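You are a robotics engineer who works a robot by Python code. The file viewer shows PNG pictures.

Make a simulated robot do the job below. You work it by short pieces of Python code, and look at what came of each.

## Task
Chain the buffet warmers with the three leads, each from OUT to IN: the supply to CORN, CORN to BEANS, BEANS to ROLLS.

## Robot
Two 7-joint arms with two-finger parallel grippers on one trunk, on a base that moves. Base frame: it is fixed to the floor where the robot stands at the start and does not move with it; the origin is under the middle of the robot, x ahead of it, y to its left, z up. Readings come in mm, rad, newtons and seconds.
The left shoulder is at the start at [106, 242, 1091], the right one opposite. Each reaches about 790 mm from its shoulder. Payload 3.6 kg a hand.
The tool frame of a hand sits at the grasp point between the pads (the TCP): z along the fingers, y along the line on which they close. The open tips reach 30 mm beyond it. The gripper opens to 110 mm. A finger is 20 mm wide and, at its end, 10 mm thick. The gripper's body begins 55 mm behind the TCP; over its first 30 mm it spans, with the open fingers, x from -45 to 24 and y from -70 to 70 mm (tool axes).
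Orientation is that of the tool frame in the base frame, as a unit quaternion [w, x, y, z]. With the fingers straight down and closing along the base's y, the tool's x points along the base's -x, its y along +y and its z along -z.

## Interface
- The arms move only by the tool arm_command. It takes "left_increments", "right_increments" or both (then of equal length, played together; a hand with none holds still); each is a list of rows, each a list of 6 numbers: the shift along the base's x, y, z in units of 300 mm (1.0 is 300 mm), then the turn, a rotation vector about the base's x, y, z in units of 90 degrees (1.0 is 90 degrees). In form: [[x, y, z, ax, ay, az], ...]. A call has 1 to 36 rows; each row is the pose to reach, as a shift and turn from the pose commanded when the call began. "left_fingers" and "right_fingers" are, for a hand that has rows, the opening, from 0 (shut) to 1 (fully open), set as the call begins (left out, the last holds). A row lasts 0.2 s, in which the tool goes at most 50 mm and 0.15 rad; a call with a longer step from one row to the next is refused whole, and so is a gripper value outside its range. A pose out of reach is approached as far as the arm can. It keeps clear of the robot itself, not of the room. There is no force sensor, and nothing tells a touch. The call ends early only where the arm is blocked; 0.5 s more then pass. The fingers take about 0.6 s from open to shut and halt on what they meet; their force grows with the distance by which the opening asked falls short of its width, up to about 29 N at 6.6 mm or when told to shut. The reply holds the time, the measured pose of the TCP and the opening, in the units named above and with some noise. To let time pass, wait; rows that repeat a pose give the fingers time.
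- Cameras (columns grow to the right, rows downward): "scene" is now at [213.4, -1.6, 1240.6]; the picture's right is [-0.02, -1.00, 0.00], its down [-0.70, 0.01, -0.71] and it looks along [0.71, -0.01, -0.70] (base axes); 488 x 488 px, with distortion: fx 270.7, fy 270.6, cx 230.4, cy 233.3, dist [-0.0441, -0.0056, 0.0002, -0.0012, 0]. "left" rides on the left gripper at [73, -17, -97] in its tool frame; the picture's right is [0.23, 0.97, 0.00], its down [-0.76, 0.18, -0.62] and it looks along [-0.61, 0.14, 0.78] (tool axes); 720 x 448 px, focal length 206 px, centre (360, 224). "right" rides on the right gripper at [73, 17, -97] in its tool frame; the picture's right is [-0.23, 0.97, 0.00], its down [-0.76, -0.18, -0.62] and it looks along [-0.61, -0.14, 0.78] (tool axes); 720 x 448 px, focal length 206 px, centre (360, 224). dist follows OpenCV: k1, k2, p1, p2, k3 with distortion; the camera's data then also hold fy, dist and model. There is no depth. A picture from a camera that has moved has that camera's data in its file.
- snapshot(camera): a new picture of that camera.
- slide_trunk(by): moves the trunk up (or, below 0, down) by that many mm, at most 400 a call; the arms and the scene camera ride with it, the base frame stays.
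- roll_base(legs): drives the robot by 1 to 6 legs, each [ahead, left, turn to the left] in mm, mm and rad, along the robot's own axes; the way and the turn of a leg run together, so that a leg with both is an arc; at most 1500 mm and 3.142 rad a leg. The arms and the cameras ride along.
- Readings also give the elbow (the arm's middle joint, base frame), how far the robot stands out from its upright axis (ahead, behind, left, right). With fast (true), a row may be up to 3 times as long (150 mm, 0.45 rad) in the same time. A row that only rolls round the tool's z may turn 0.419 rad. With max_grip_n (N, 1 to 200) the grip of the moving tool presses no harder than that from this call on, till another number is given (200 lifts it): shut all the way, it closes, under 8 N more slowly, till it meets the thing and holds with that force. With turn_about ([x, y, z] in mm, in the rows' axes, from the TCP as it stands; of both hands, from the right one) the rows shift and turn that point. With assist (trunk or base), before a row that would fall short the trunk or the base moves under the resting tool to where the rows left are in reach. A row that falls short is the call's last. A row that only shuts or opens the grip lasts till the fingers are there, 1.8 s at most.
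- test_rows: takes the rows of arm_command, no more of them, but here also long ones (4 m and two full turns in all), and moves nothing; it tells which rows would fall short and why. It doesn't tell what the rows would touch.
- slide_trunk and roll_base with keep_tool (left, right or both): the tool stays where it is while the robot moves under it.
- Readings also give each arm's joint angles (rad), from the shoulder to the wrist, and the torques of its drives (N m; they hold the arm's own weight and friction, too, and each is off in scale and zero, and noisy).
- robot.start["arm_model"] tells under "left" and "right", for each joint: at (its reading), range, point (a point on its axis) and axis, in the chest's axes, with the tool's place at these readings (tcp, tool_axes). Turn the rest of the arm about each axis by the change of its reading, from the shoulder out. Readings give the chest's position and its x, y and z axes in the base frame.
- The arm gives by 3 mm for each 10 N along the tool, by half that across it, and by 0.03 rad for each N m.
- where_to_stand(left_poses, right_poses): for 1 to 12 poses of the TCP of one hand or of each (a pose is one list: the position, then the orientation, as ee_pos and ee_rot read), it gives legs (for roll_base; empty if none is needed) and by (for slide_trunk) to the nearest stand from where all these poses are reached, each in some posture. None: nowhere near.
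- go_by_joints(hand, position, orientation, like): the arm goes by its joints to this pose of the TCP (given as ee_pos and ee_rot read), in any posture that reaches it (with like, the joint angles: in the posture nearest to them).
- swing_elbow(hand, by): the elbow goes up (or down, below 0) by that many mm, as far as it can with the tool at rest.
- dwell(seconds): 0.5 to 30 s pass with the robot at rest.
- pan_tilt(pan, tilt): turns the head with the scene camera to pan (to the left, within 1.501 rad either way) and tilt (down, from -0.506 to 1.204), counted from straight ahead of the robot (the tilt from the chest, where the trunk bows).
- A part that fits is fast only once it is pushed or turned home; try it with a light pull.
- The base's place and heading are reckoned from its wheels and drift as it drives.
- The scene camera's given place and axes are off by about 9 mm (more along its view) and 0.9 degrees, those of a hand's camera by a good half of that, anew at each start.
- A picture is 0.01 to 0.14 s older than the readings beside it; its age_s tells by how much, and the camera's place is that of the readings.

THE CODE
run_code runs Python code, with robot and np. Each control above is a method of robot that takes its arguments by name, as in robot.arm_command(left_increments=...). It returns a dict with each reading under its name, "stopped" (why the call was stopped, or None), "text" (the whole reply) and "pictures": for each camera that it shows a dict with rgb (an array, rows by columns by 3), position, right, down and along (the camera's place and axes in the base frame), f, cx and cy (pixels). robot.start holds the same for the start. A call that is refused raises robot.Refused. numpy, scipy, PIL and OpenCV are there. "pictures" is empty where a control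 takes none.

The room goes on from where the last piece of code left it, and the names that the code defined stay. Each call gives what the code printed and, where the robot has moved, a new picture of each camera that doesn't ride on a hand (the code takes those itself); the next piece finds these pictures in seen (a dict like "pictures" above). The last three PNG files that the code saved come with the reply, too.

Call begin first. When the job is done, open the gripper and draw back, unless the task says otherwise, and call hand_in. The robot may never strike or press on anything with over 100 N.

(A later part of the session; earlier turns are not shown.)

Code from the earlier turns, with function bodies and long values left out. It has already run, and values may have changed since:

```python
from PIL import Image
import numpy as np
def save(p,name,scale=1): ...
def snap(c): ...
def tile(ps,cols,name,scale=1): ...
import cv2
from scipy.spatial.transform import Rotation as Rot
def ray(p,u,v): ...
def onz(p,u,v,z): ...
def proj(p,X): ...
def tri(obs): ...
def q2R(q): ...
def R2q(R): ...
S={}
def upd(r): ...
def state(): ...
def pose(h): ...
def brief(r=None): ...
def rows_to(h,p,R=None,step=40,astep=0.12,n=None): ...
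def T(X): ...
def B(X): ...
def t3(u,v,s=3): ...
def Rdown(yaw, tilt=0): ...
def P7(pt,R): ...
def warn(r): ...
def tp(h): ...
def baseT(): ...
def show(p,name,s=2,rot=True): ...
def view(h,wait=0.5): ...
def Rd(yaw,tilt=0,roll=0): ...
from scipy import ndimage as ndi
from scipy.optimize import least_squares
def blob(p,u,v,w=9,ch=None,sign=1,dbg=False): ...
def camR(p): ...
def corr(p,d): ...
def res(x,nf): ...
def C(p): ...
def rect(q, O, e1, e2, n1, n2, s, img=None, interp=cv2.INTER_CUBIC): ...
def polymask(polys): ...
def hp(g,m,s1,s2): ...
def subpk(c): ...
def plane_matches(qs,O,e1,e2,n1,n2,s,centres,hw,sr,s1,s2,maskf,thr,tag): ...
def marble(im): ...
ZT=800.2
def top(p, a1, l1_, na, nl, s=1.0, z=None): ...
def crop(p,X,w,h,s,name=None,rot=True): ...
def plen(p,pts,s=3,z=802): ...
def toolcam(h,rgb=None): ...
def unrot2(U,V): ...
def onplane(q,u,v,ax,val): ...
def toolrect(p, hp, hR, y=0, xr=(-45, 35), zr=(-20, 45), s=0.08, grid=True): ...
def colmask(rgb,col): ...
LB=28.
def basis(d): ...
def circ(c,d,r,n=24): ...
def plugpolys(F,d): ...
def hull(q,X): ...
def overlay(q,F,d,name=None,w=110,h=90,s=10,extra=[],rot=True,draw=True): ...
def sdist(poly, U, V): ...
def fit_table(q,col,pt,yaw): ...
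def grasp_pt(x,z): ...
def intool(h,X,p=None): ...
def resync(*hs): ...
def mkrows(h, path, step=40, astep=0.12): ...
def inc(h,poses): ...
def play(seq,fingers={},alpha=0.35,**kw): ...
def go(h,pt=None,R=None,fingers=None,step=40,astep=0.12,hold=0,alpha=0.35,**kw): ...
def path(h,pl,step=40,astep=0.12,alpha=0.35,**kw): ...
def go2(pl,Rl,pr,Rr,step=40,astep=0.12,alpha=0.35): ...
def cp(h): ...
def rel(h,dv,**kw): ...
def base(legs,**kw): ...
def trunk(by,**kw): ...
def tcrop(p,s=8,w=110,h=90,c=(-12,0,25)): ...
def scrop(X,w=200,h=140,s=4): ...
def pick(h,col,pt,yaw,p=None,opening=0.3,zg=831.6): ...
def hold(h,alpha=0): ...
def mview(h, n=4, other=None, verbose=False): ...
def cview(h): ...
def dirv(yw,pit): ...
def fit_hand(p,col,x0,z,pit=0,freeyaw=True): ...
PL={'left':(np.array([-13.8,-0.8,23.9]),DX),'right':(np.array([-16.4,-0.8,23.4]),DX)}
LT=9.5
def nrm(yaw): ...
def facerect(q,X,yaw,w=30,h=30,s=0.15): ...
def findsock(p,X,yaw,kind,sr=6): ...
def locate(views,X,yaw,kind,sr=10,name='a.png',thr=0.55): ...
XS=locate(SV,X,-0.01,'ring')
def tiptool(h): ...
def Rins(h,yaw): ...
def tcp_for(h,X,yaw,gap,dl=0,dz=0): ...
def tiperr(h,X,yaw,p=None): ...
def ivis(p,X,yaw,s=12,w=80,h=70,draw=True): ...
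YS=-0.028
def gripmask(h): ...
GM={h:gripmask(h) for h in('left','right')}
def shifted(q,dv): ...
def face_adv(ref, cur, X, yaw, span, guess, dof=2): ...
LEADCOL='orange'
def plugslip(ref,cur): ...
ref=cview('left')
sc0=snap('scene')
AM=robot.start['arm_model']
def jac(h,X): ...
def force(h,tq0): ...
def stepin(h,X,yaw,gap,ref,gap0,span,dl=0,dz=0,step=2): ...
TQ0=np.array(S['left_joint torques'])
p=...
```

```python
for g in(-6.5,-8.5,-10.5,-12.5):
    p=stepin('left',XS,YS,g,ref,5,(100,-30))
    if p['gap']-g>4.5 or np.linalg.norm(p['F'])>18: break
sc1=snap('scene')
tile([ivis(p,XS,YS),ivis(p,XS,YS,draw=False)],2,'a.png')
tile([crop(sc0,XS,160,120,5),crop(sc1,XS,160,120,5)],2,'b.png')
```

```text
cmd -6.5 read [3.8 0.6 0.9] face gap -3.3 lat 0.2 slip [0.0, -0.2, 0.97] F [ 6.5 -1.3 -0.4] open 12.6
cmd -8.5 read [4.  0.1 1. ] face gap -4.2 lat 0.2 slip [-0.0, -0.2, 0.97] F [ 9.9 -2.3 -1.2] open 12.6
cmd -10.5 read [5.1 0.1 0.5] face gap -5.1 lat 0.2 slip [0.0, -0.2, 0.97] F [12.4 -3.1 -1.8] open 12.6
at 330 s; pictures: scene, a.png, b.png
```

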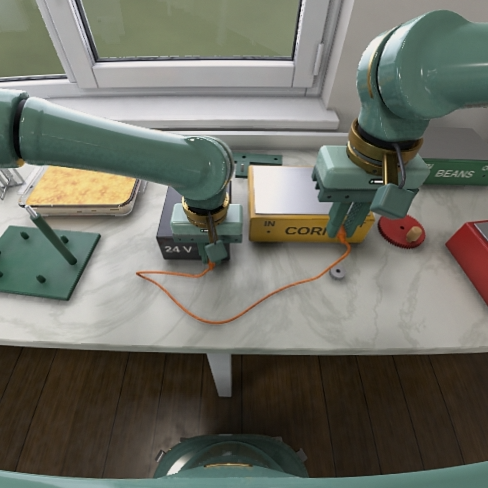

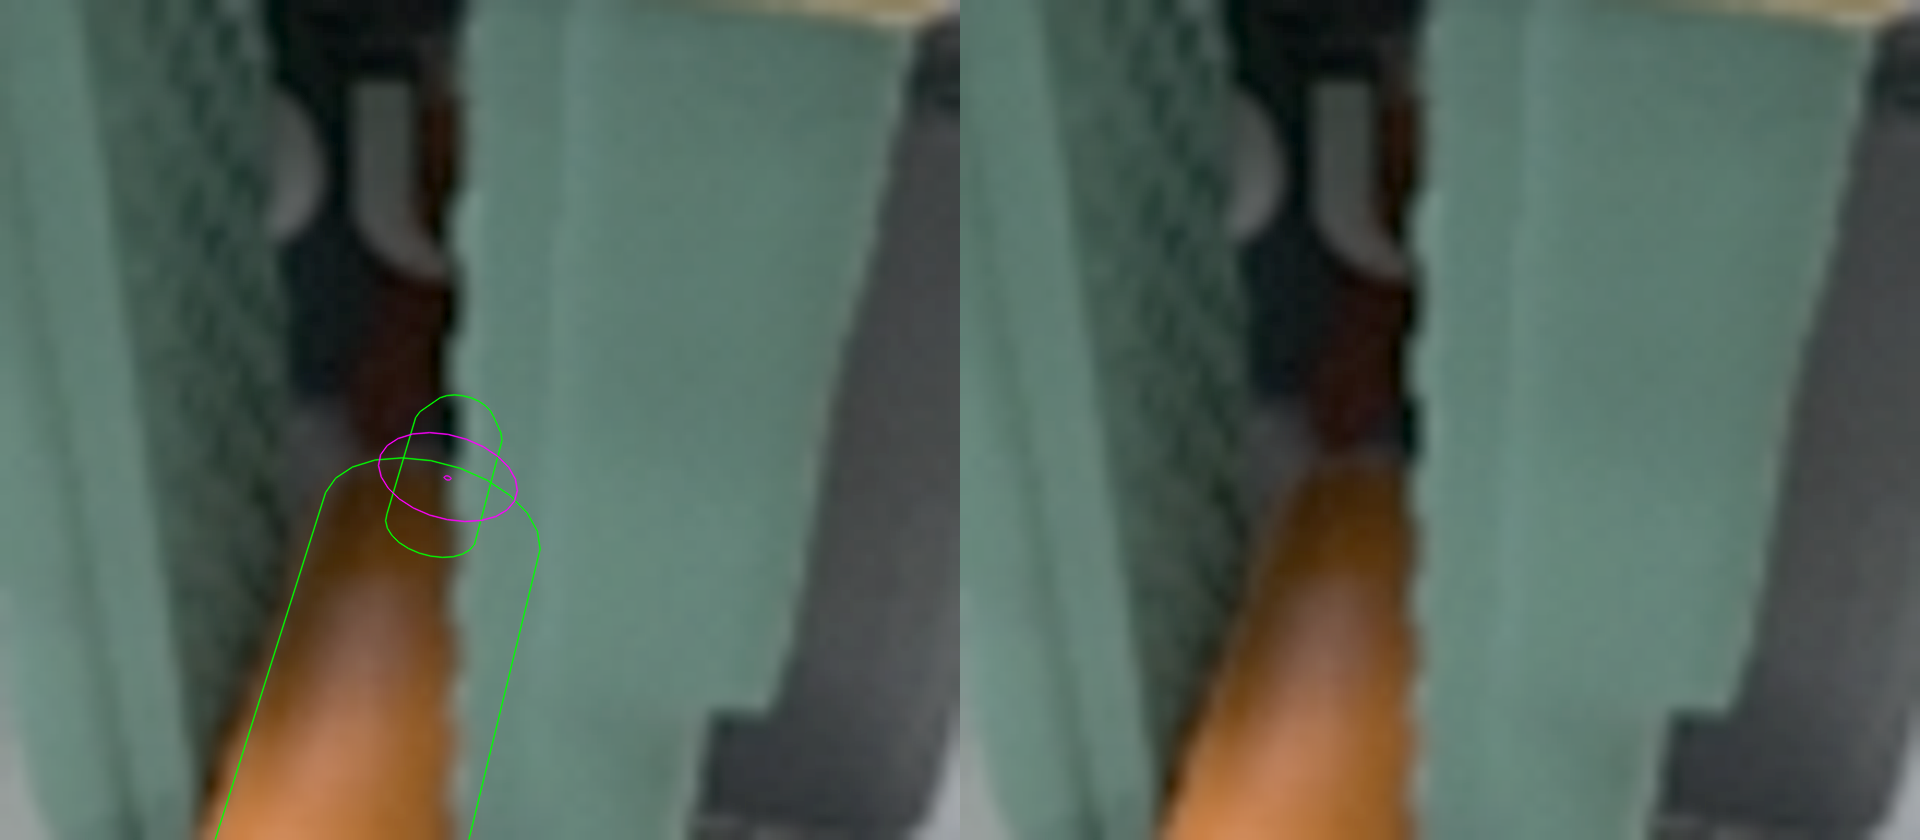

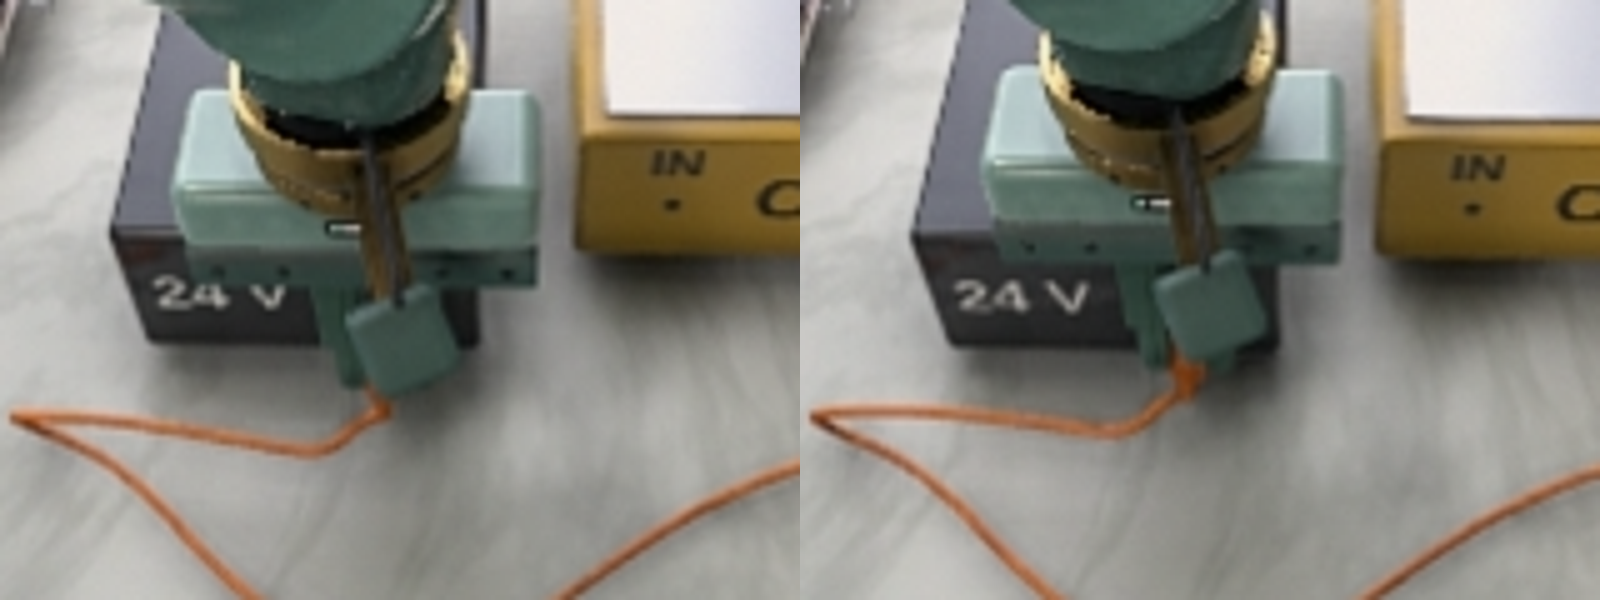

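```python
for g in(-12,-13.5,-15,-16.5,-18):
    p=stepin('left',XS,YS,g,ref,5,(100,-30))
    if np.linalg.norm(p['F'])>22 or p['gap']<-9: break
sc1=snap('scene')
tile([ivis(p,XS,YS),ivis(p,XS,YS,draw=False)],2,'a.png')
tile([crop(sc0,XS,160,120,5),crop(sc1,XS,160,120,5)],2,'b.png');brief()
```

```text
cmd -12 read [ 8.6  0.2 -0.4] face gap -8.1 lat 0.3 slip [-0.0, -0.2, 0.96] F [ 9.  -2.4 -0.7] open 12.6
cmd -13.5 read [ 9.4 -0.1  0.4] face gap -9.0 lat 0.3 slip [-0.0, -0.2, 0.96] F [ 9.5 -2.7 -0.5] open 12.6
t 332.4 stopped None base [458.9, -1330.7, 0.284]
  left [902.5, -1170.6, 865.1] [-0.005, -0.13, 0.992, -0.001] open 12.6 q [1.894, 0.239, -1.986, 1.681, 2.065, -1.393, 1.766]
  right [913.4, -1369.2, 999.4] [0.0, -0.142, 0.99, 0.001] open 12.8 q [2.285, 0.707, -1.991, 2.103, 2.347, -1.576, 1.738]
at 332 s; pictures: scene, a.png, b.png
```

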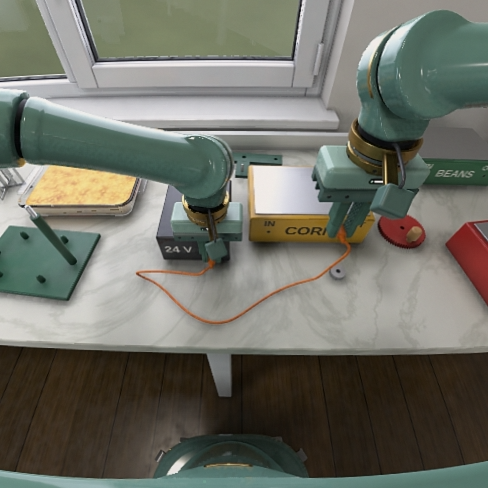

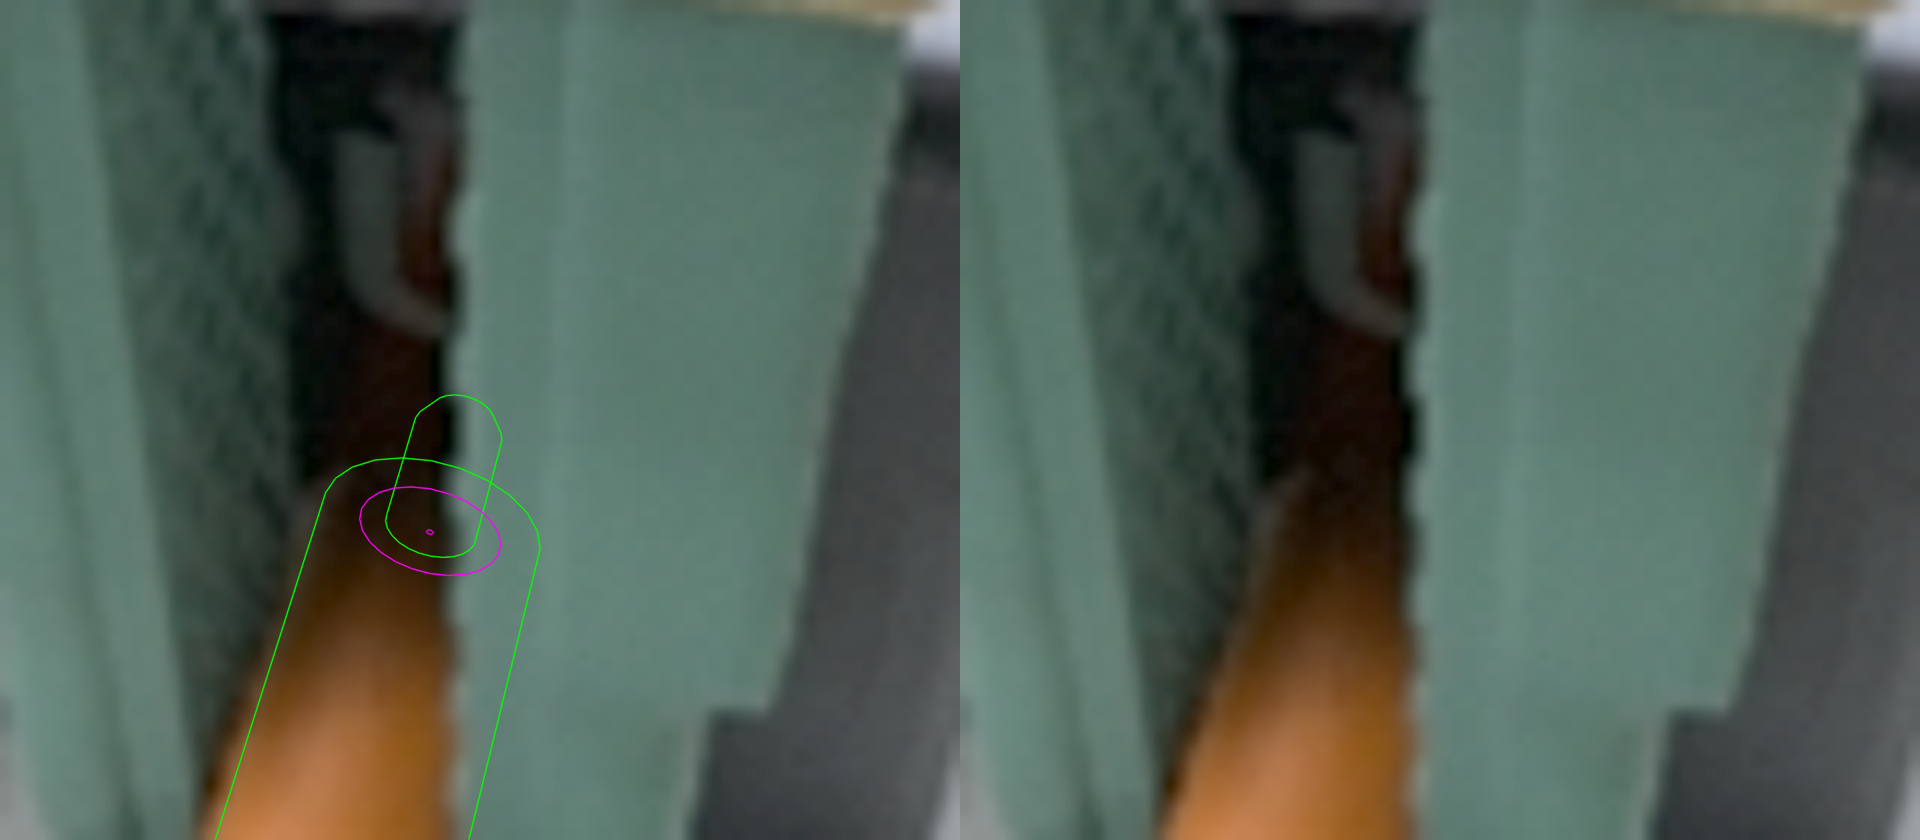

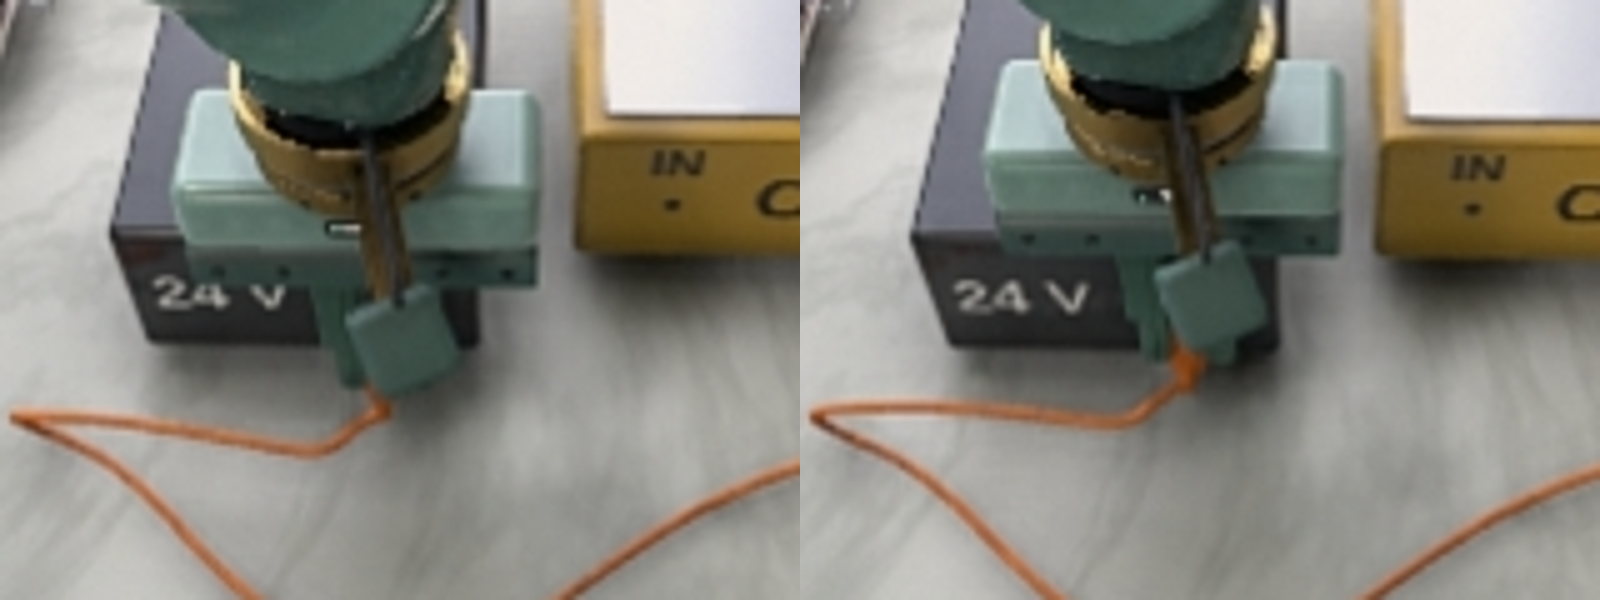

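```python
for g in(-15,-16.5):
    p=stepin('left',XS,YS,g,ref,5,(100,-30))
    if np.linalg.norm(p['F'])>17: break
for g in(-12,-10,-8.5):
    p=stepin('left',XS,YS,g,ref,5,(100,-30))
    if p['F'][0]<-2.5: break
```

```text
cmd -15 read [9.1 0.  1. ] face gap -9.1 lat 0.3 slip [0.0, -0.2, 0.96] F [11.7 -3.  -0.6] open 12.6
cmd -16.5 read [ 9.7 -1.3  0.2] face gap -9.5 lat 0.3 slip [-0.0, -0.2, 0.96] F [15.4 -2.2 -1.7] open 12.6
cmd -12 read [10.2 -0.5  0.9] face gap -9.3 lat 0.2 slip [-0.0, -0.2, 0.96] F [3.6 1.6 2.7] open 12.6
cmd -10 read [ 9.8 -0.5  0.6] face gap -9.3 lat 0.2 slip [-0.0, -0.3, 0.95] F [-0.4  2.8  3.1] open 12.6
cmd -8.5 read [ 9.3 -0.3  0.2] face gap -9.3 lat 0.2 slip [-0.0, -0.2, 0.96] F [-2.4  3.   2.5] open 12.6
at 337 s; pictures: scene
```

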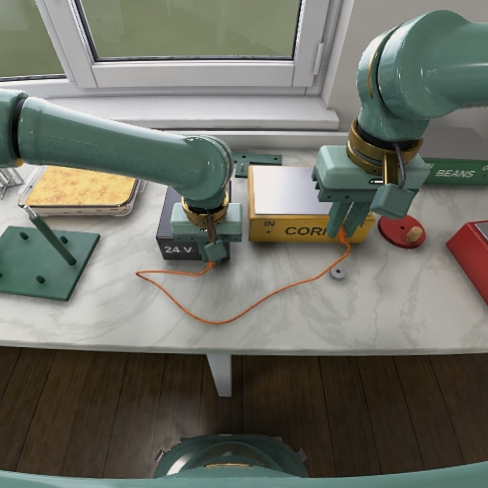

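```python
def release(h,X,yaw,g=-10.5):
    go(h,*tcp_for(h,X,yaw,g),step=2,alpha=0)
    go(h,fingers=0.3,hold=3,alpha=0)
    n=T(nrm(yaw));c=cp(h)
    path(h,[(c-4*n+[0,0,3],None),(c-8*n+[0,0,55],None)],step=10)
release('left',XS,YS)
s=T(XS)
go('left',s+[-45,20,85],Rd(-1.2,0.1),fingers=1.0,step=15)
go('left',s+[-32,-15,72],Rd(-1.4,0.0),step=15)
p=cview('left');show(p,'b.png')
def inspect(p,X,yaw,name='a.png'):
    n=nrm(yaw);tile([overlay(C(p),X,n,s=10,w=90,h=70),overlay(C(p),X,n,s=10,w=90,h=70,draw=False)],2,name)
inspect(p,XS,YS)
```

```text
at 345 s; pictures: scene, b.png, a.png
```

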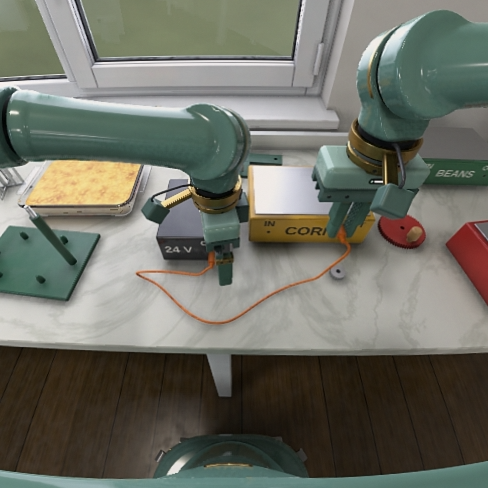

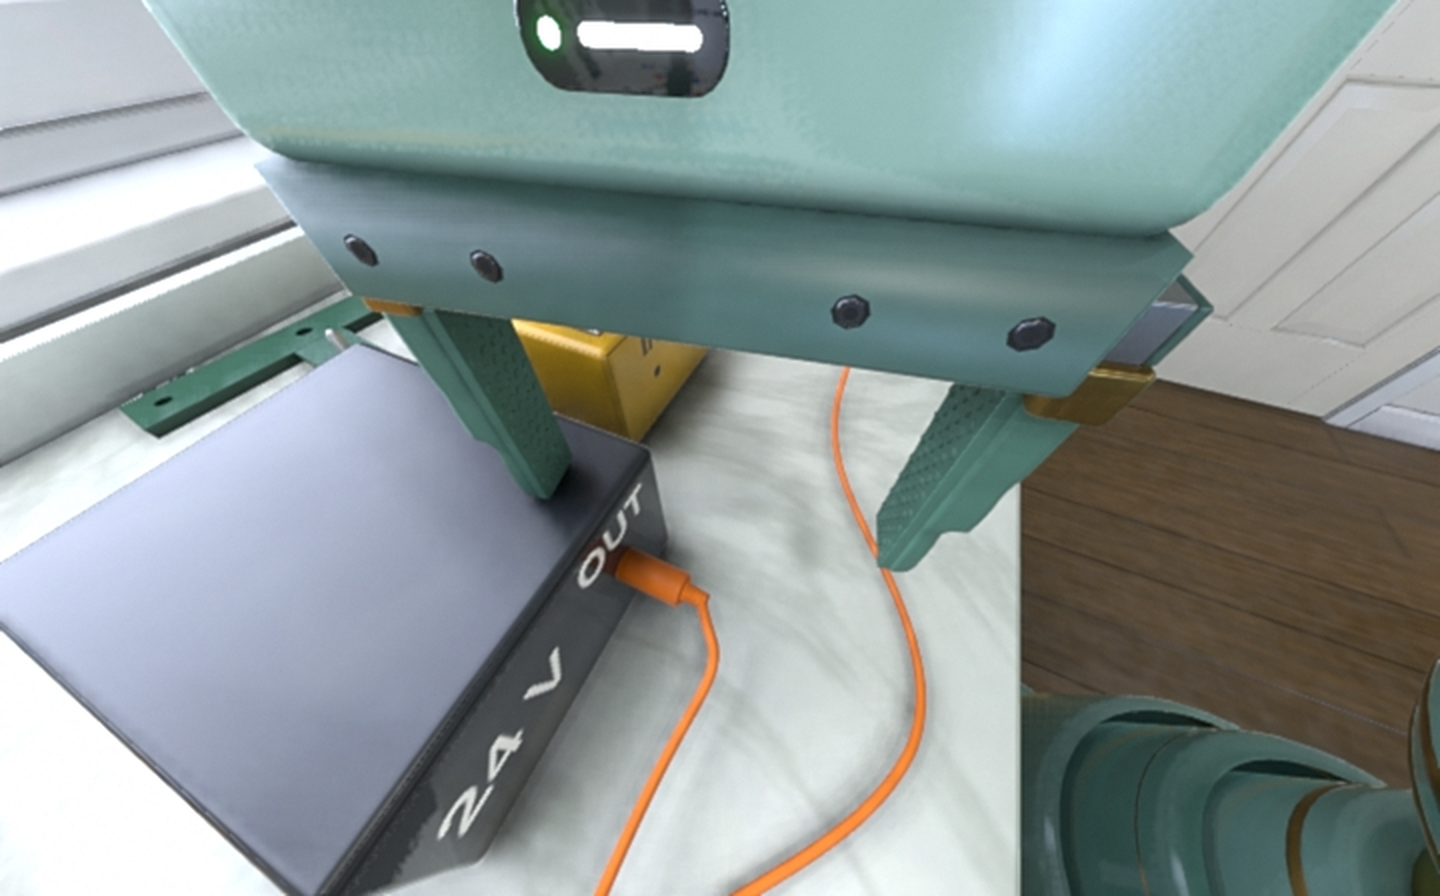

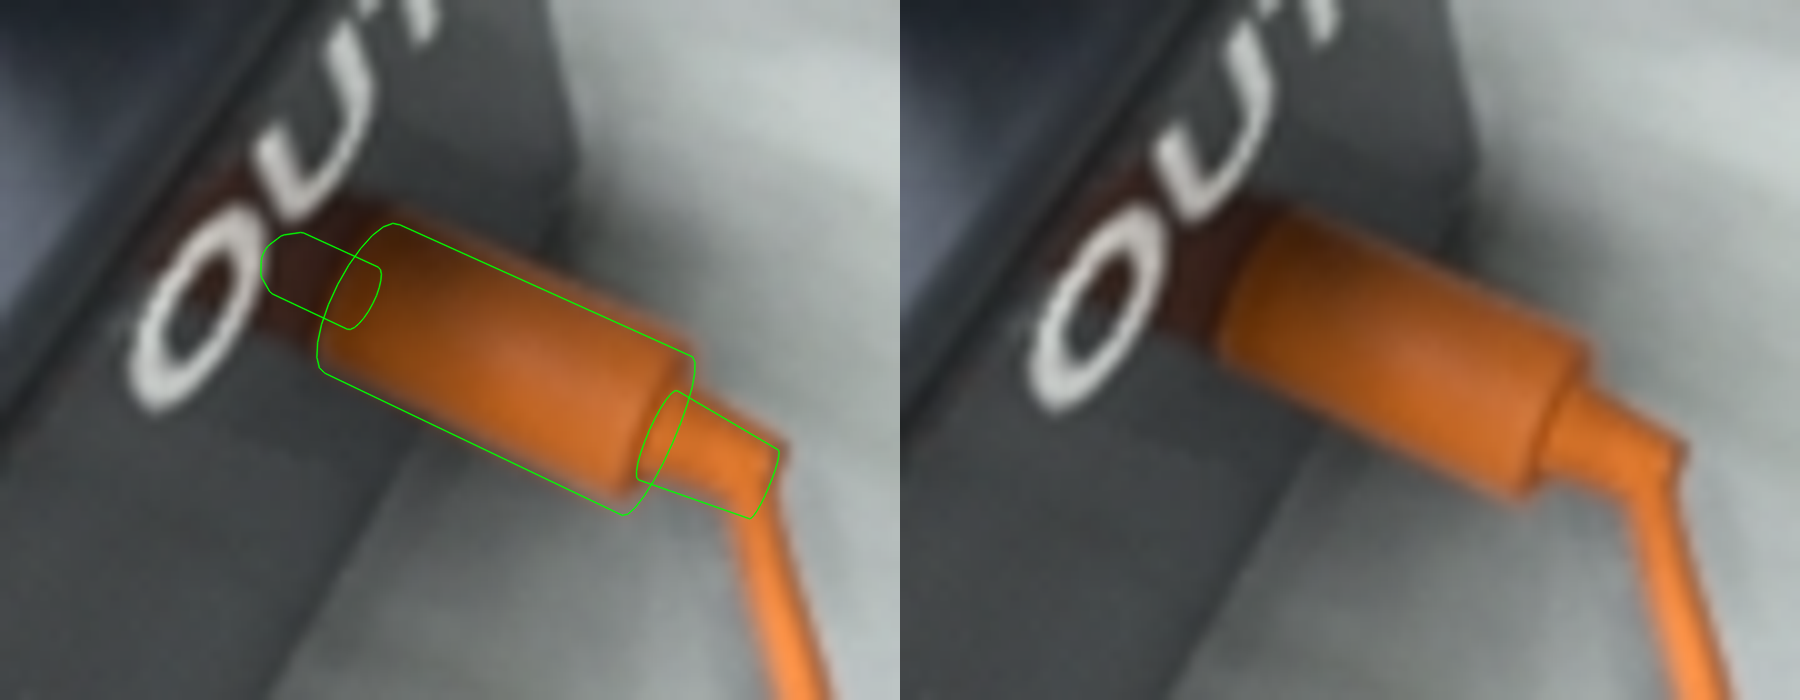

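```python
rel('left',[0,10,60],step=15)
go('left',[470,-1230,1060],Rd(0))
s=np.array([596.5,-1493,840.15]);V=[]
for dv in([-80,-50,75],[-62,-48,35],[-50,-36,23]):
    go('right',s+dv,Rd(0),step=12);V.append(cview('right'))
XC=locate(V,B(s),-0.025,'disc')
show(V[1],'b.png')
tile([top(p,s[0]+30,s[1]+60,70,280,0.25,z=ZT+2) for p in V[:2]],1,'c.png')
```

```text
scores [0.98, 0.99, 0.98] free [  595.95 -1493.77   839.92] with z prior [  595.73 -1493.81   840.15]
[[595.5, -1493.8], [597.2, -1493.9], [594.5, -1493.7]]
at 355 s; pictures: scene, a.png, b.png, c.png
```

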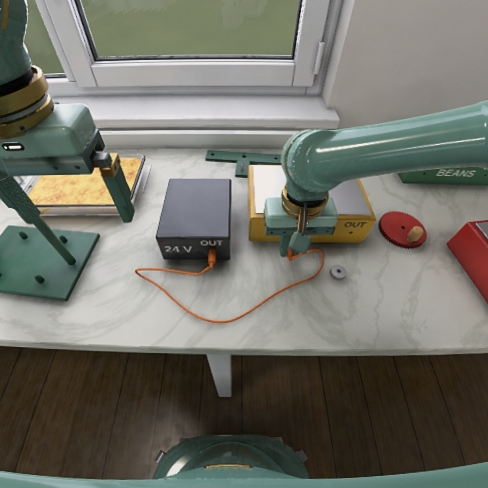

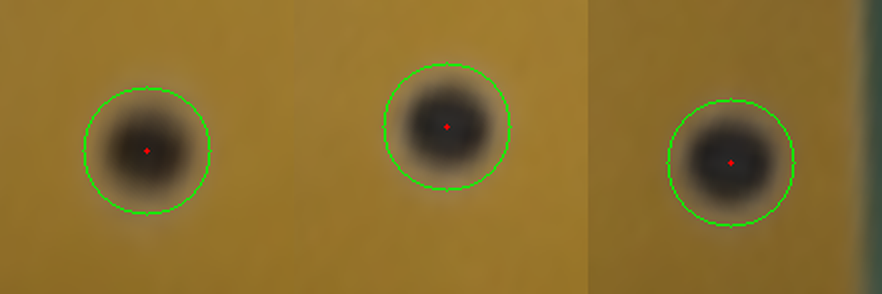

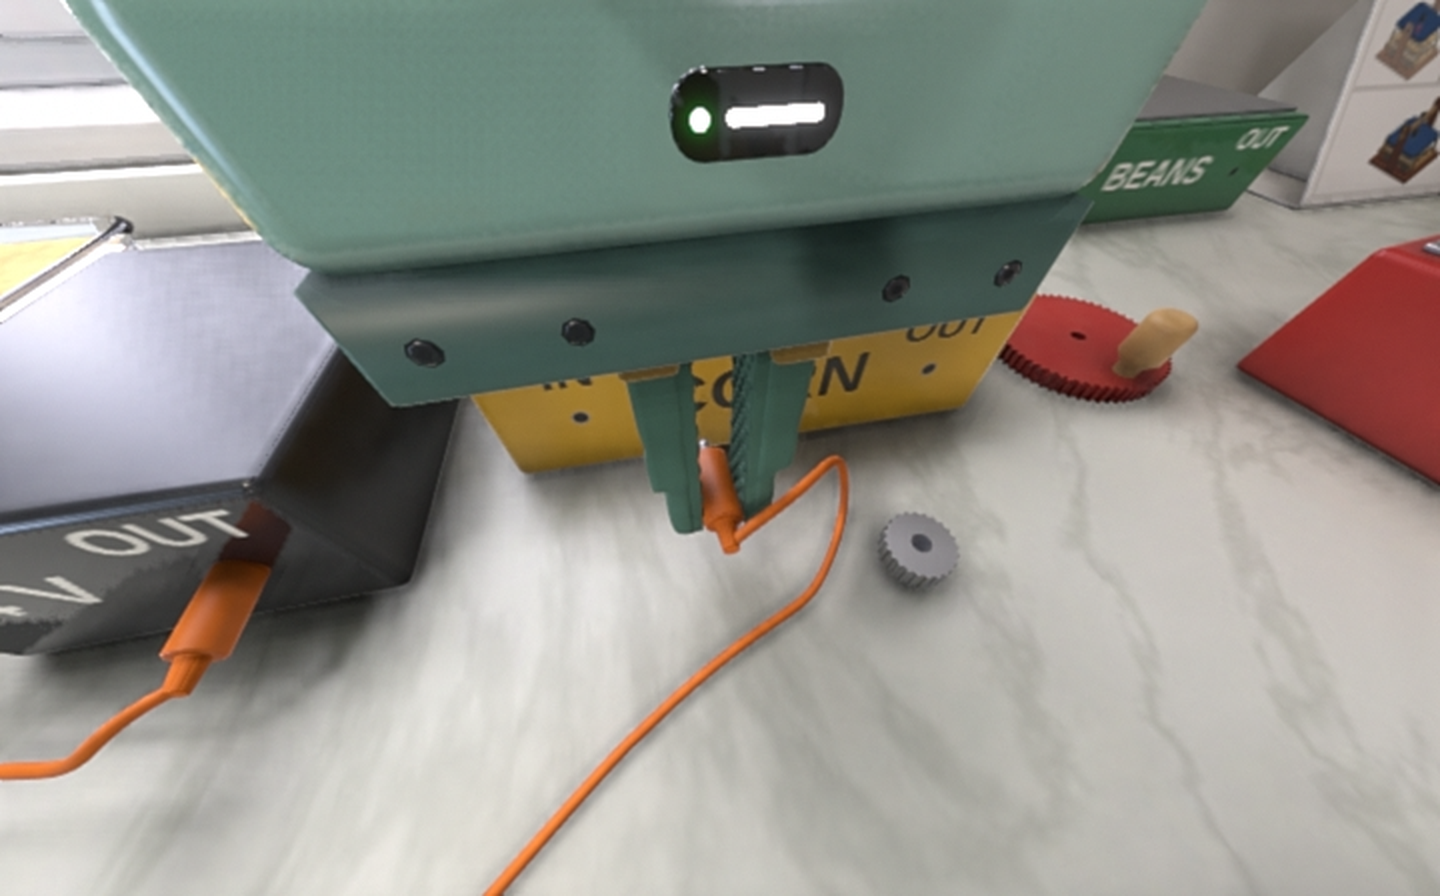

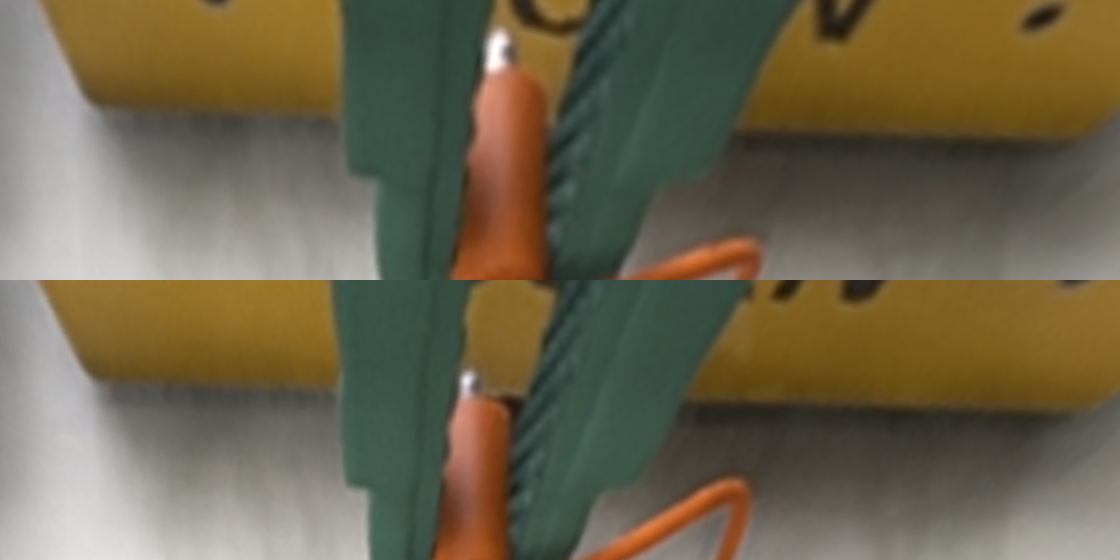

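```python
YC=-0.033
def lineup(h,X,yaw,dl=0,dz=0):
    global TQ0
    for g,st in((22,10),(10,5),(5,3)):
        go(h,*tcp_for(h,X,yaw,g,dl,dz),step=st);p=cview(h);print(g,tiperr(h,X,yaw,p))
    TQ0=np.array(S[h+'_joint torques'])
    tile([ivis(p,X,yaw),ivis(p,X,yaw,draw=False)],2,'a.png');show(p,'b.png')
    return p
ref=lineup('right',XC,YC)
```

```text
22 [-21.07  -0.8   -1.52]
10 [-10.29  -0.26   0.57]
5 [-4.81 -0.76  0.54]
at 359 s; pictures: scene, a.png, b.png
```

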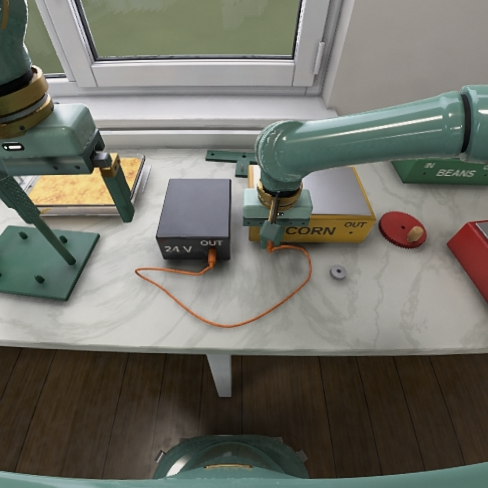

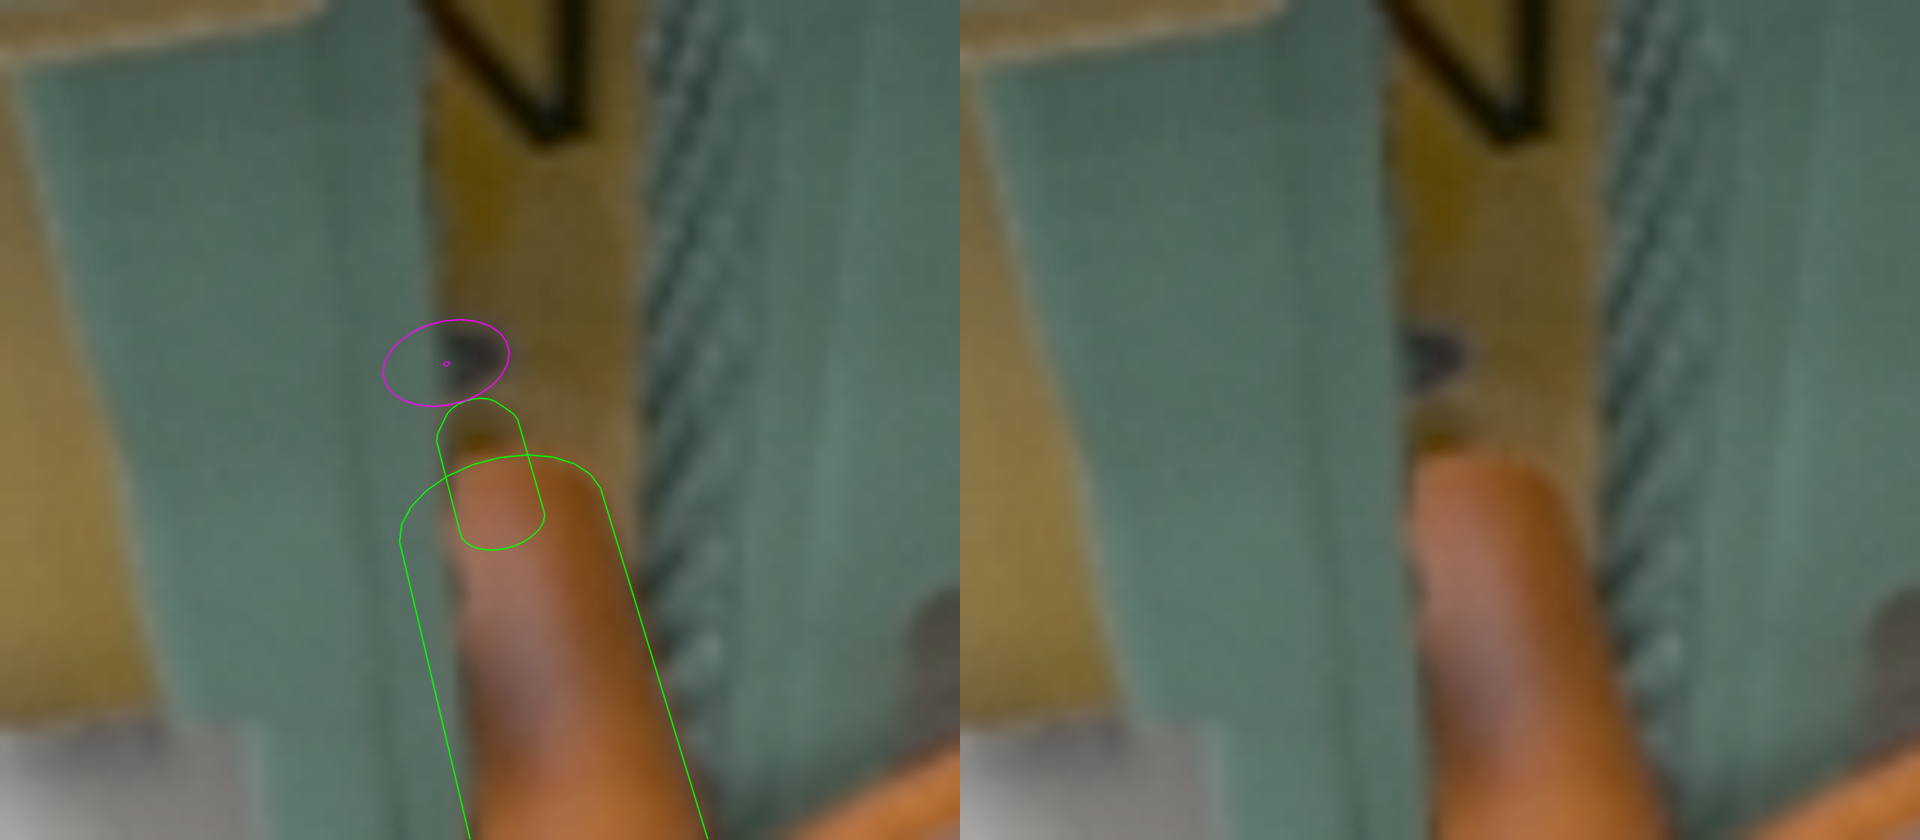

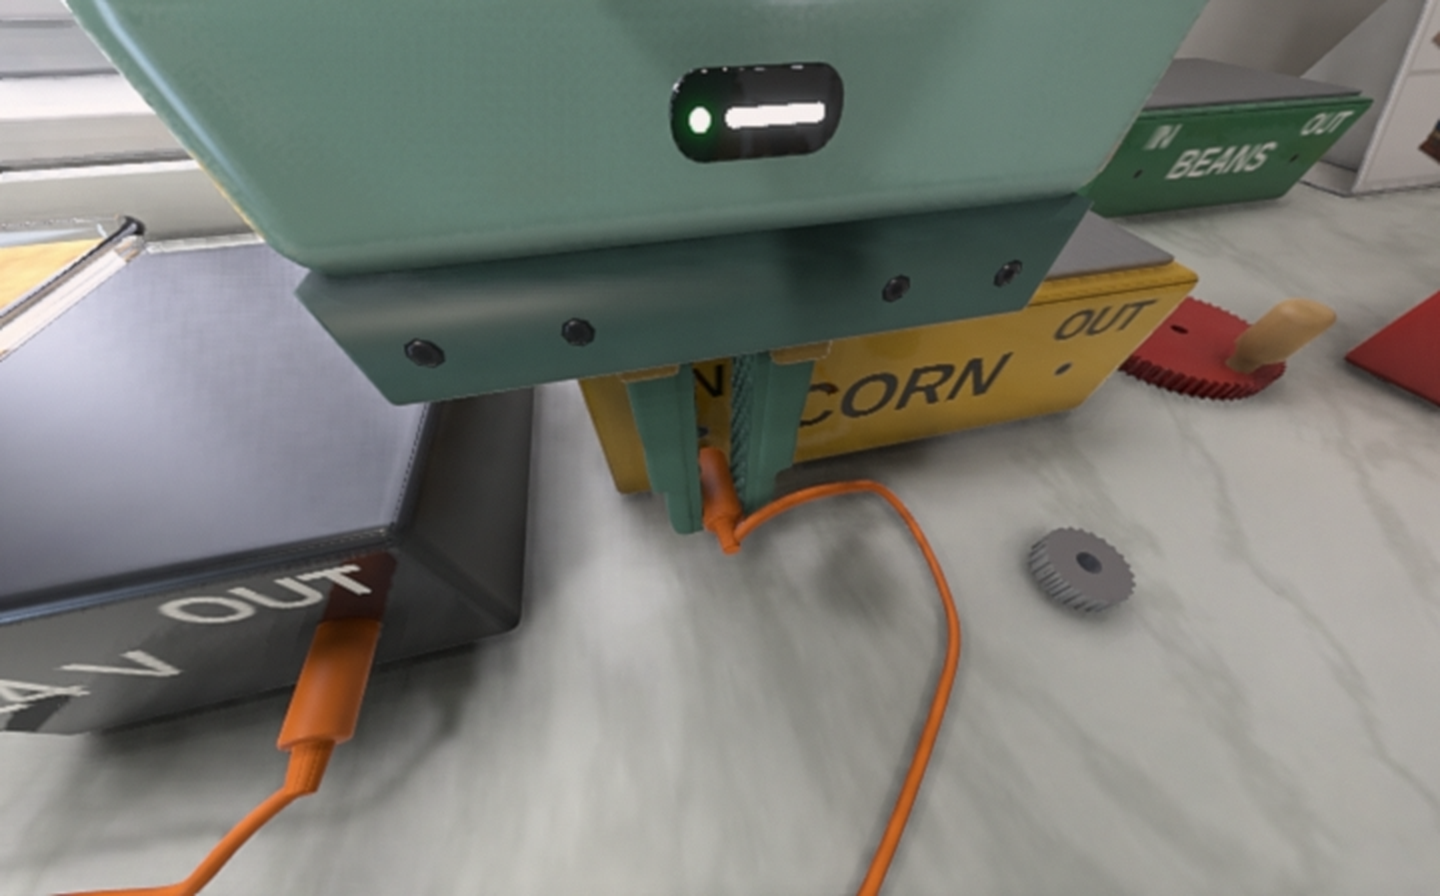

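```python
def push(h,X,yaw,ref,span,dl=0,dz=0,gs=(1.5,-1,-3,-5,-7,-9,-11,-12.5,-14,-15.5,-17,-18.5),fmax=19):
    last=None
    for g in gs:
        p=stepin(h,X,yaw,g,ref,5,span,dl,dz)
        if np.linalg.norm(p['F'])>fmax: print('force limit');break
        if p['gap']>-2 and p['F'][0]>9: print('not entering');break
        if last is not None and p['gap']<-7.5 and p['gap']>last-0.45 and p['F'][0]>12: print('at stop');break
        last=p['gap']
    tile([ivis(p,X,yaw),ivis(p,X,yaw,draw=False)],2,'a.png')
    return p
sc0=snap('scene')
p=push('right',XC,YC,ref,(35,-200))
sc1=snap('scene');tile([crop(sc0,XC,200,120,4),crop(sc1,XC,200,120,4)],2,'b.png')
```

```text
cmd 1.5 read [-1.8  0.4 -0. ] face gap 2.1 lat 0.8 slip [0.0, -0.1, 0.98] F [-0.2 -0.1  0.7] open 12.8
cmd -1 read [ 0.7 -0.4  0.7] face gap 0.2 lat 0.6 slip [-0.0, -0.1, 0.97] F [ 0.6 -1.9  0.8] open 12.8
cmd -3 read [ 1.7 -0.8 -0.6] face gap -0.9 lat 0.6 slip [0.0, -0.1, 0.96] F [ 2.5 -0.1 -1.1] open 12.8
cmd -5 read [ 3.2  0.1 -0.2] face gap -1.8 lat 0.6 slip [0.0, -0.1, 0.96] F [ 4.4  0.6 -2. ] open 12.8
cmd -7 read [ 3.9 -0.3  0.2] face gap -3.2 lat 0.5 slip [-0.0, -0.1, 0.95] F [ 7.3  0.7 -1.8] open 12.8
cmd -9 read [ 4.2 -0.  -0. ] face gap -4.0 lat 0.5 slip [-0.0, -0.1, 0.95] F [ 9.5  0.9 -1.9] open 12.8
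cmd -11 read [ 6.4 -0.3 -0.2] face gap -6.3 lat 0.5 slip [-0.0, -0.1, 0.95] F [ 9.1  0.9 -1.8] open 12.8
cmd -12.5 read [8.8 0.4 0.1] face gap -8.4 lat 0.5 slip [-0.1, -0.1, 0.94] F [ 9.   1.1 -2. ] open 12.8
cmd -14 read [9.2 0.9 0.7] face gap -9.0 lat 0.5 slip [-0.1, -0.1, 0.93] F [10.3  1.  -1.8] open 12.8
cmd -15.5 read [8.8 0.3 0.6] face gap -9.0 lat 0.4 slip [-0.1, -0.1, 0.94] F [13.8  1.1 -2.5] open 12.8
at stop
at 370 s; pictures: scene, a.png, b.png
```

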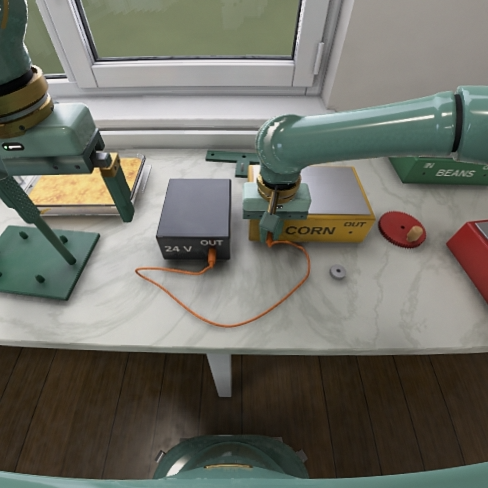

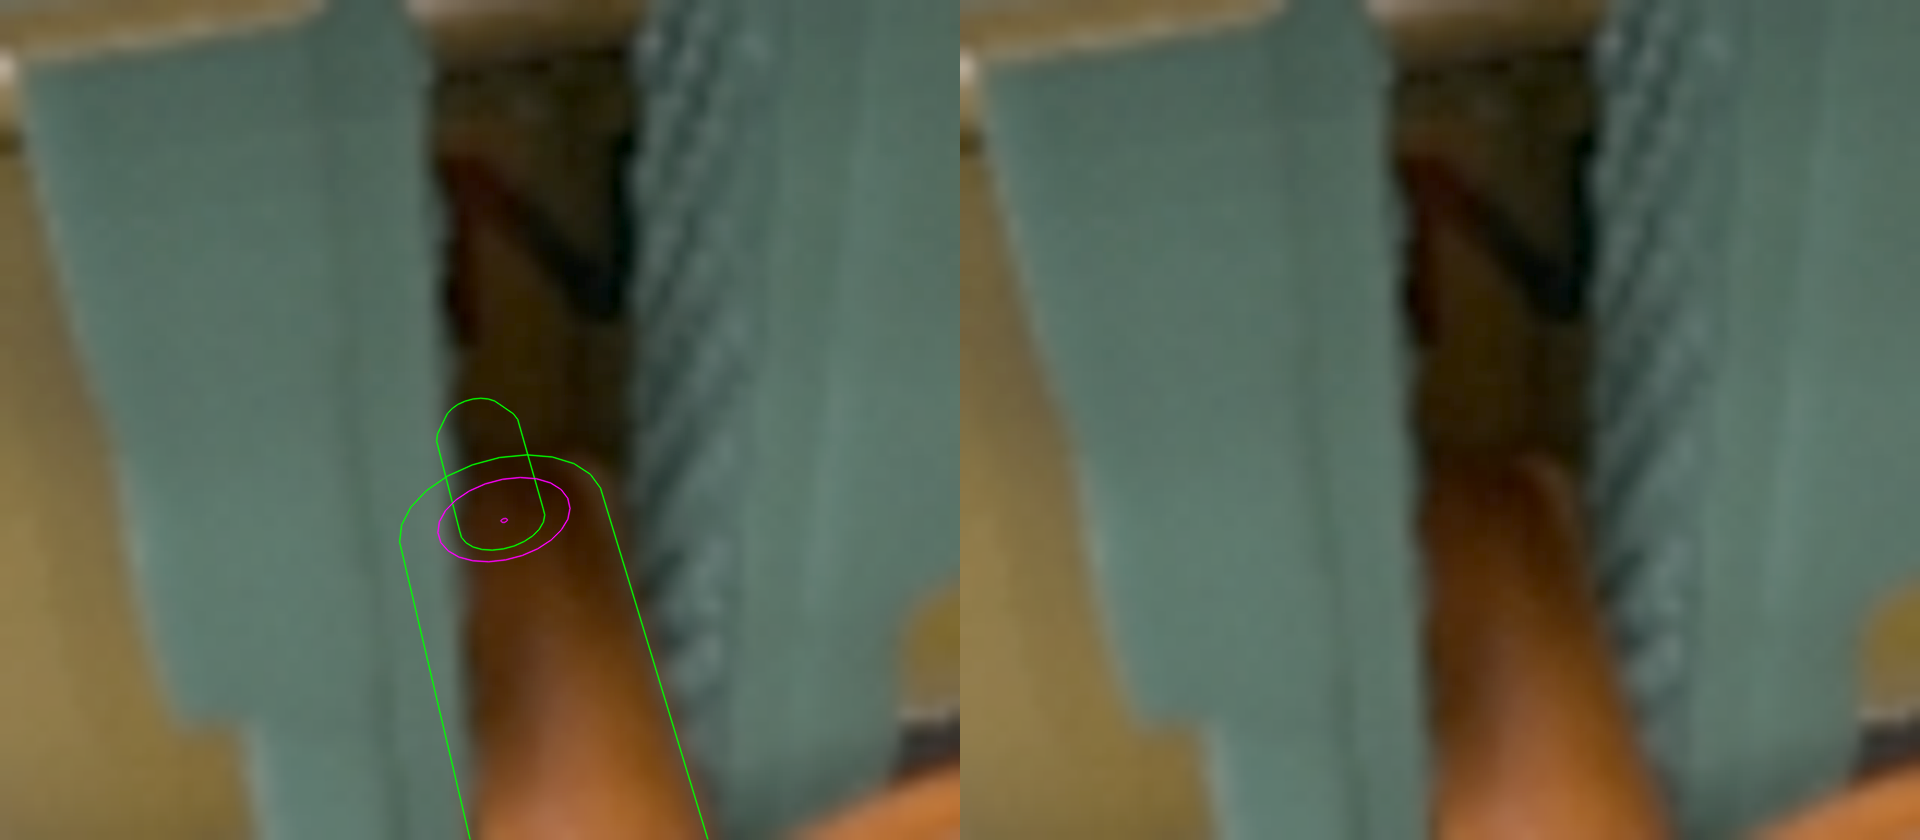

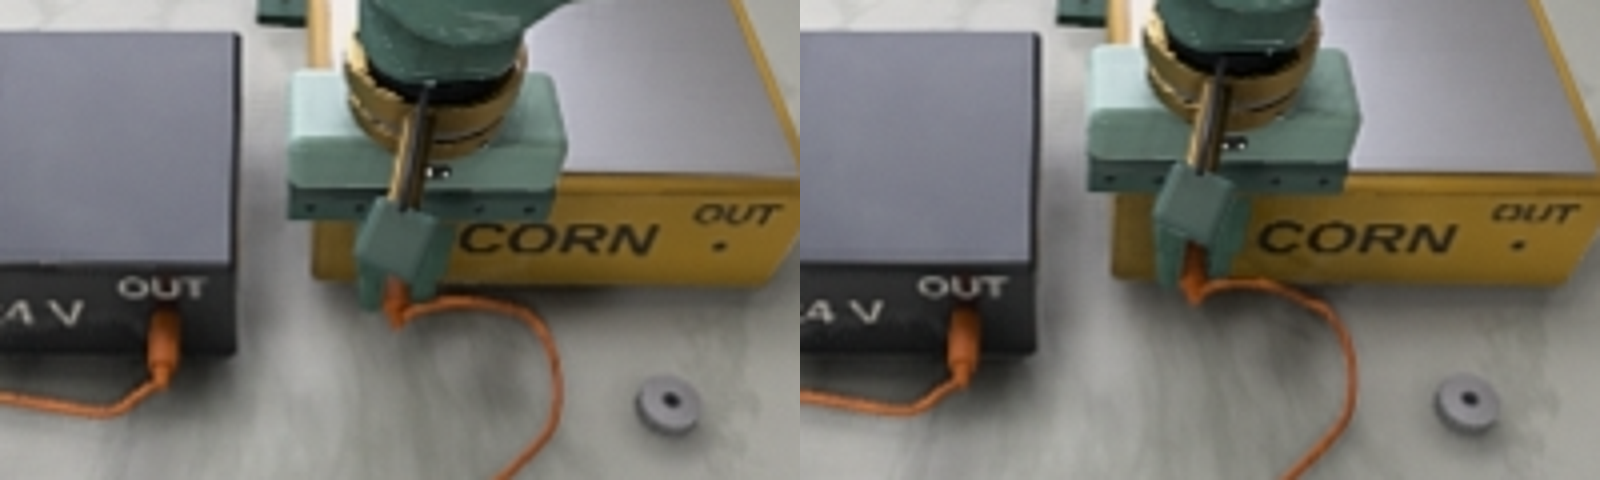

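```python
def pulltest(h,X,yaw,ref,span,dl=0,dz=0,gs=(-12,-10,-8.5)):
    for g in gs:
        p=stepin(h,X,yaw,g,ref,5,span,dl,dz)
        if p['F'][0]<-2.5: break
    return p
p=stepin('right',XC,YC,-16.5,ref,5,(35,-200))
p=pulltest('right',XC,YC,ref,(35,-200))
release('right',XC,YC)
s=T(XC)
go('right',s+[-45,-10,95],Rd(1.2,0.0),fingers=1.0,step=15)
go('right',s+[-35,15,88],Rd(1.4,0.0),step=15)
p=cview('right');show(p,'b.png');inspect(p,XC,YC)
```

```text
cmd -16.5 read [9.  0.2 0.6] face gap -9.1 lat 0.4 slip [-0.1, -0.1, 0.93] F [16.2  2.  -2.7] open 12.8
cmd -12 read [9.2 0.3 0.2] face gap -9.0 lat 0.5 slip [-0.1, -0.1, 0.93] F [ 6.3  0.3 -0.7] open 12.9
cmd -10 read [9.2 0.6 0.6] face gap -8.7 lat 0.6 slip [-0.1, -0.1, 0.91] F [ 1.9 -0.2 -0.5] open 12.8
cmd -8.5 read [9.2 0.3 0.5] face gap -8.6 lat 0.6 slip [-0.1, -0.1, 0.92] F [-1.4  0.  -1.2] open 12.8
at 381 s; pictures: scene, b.png, a.png
```

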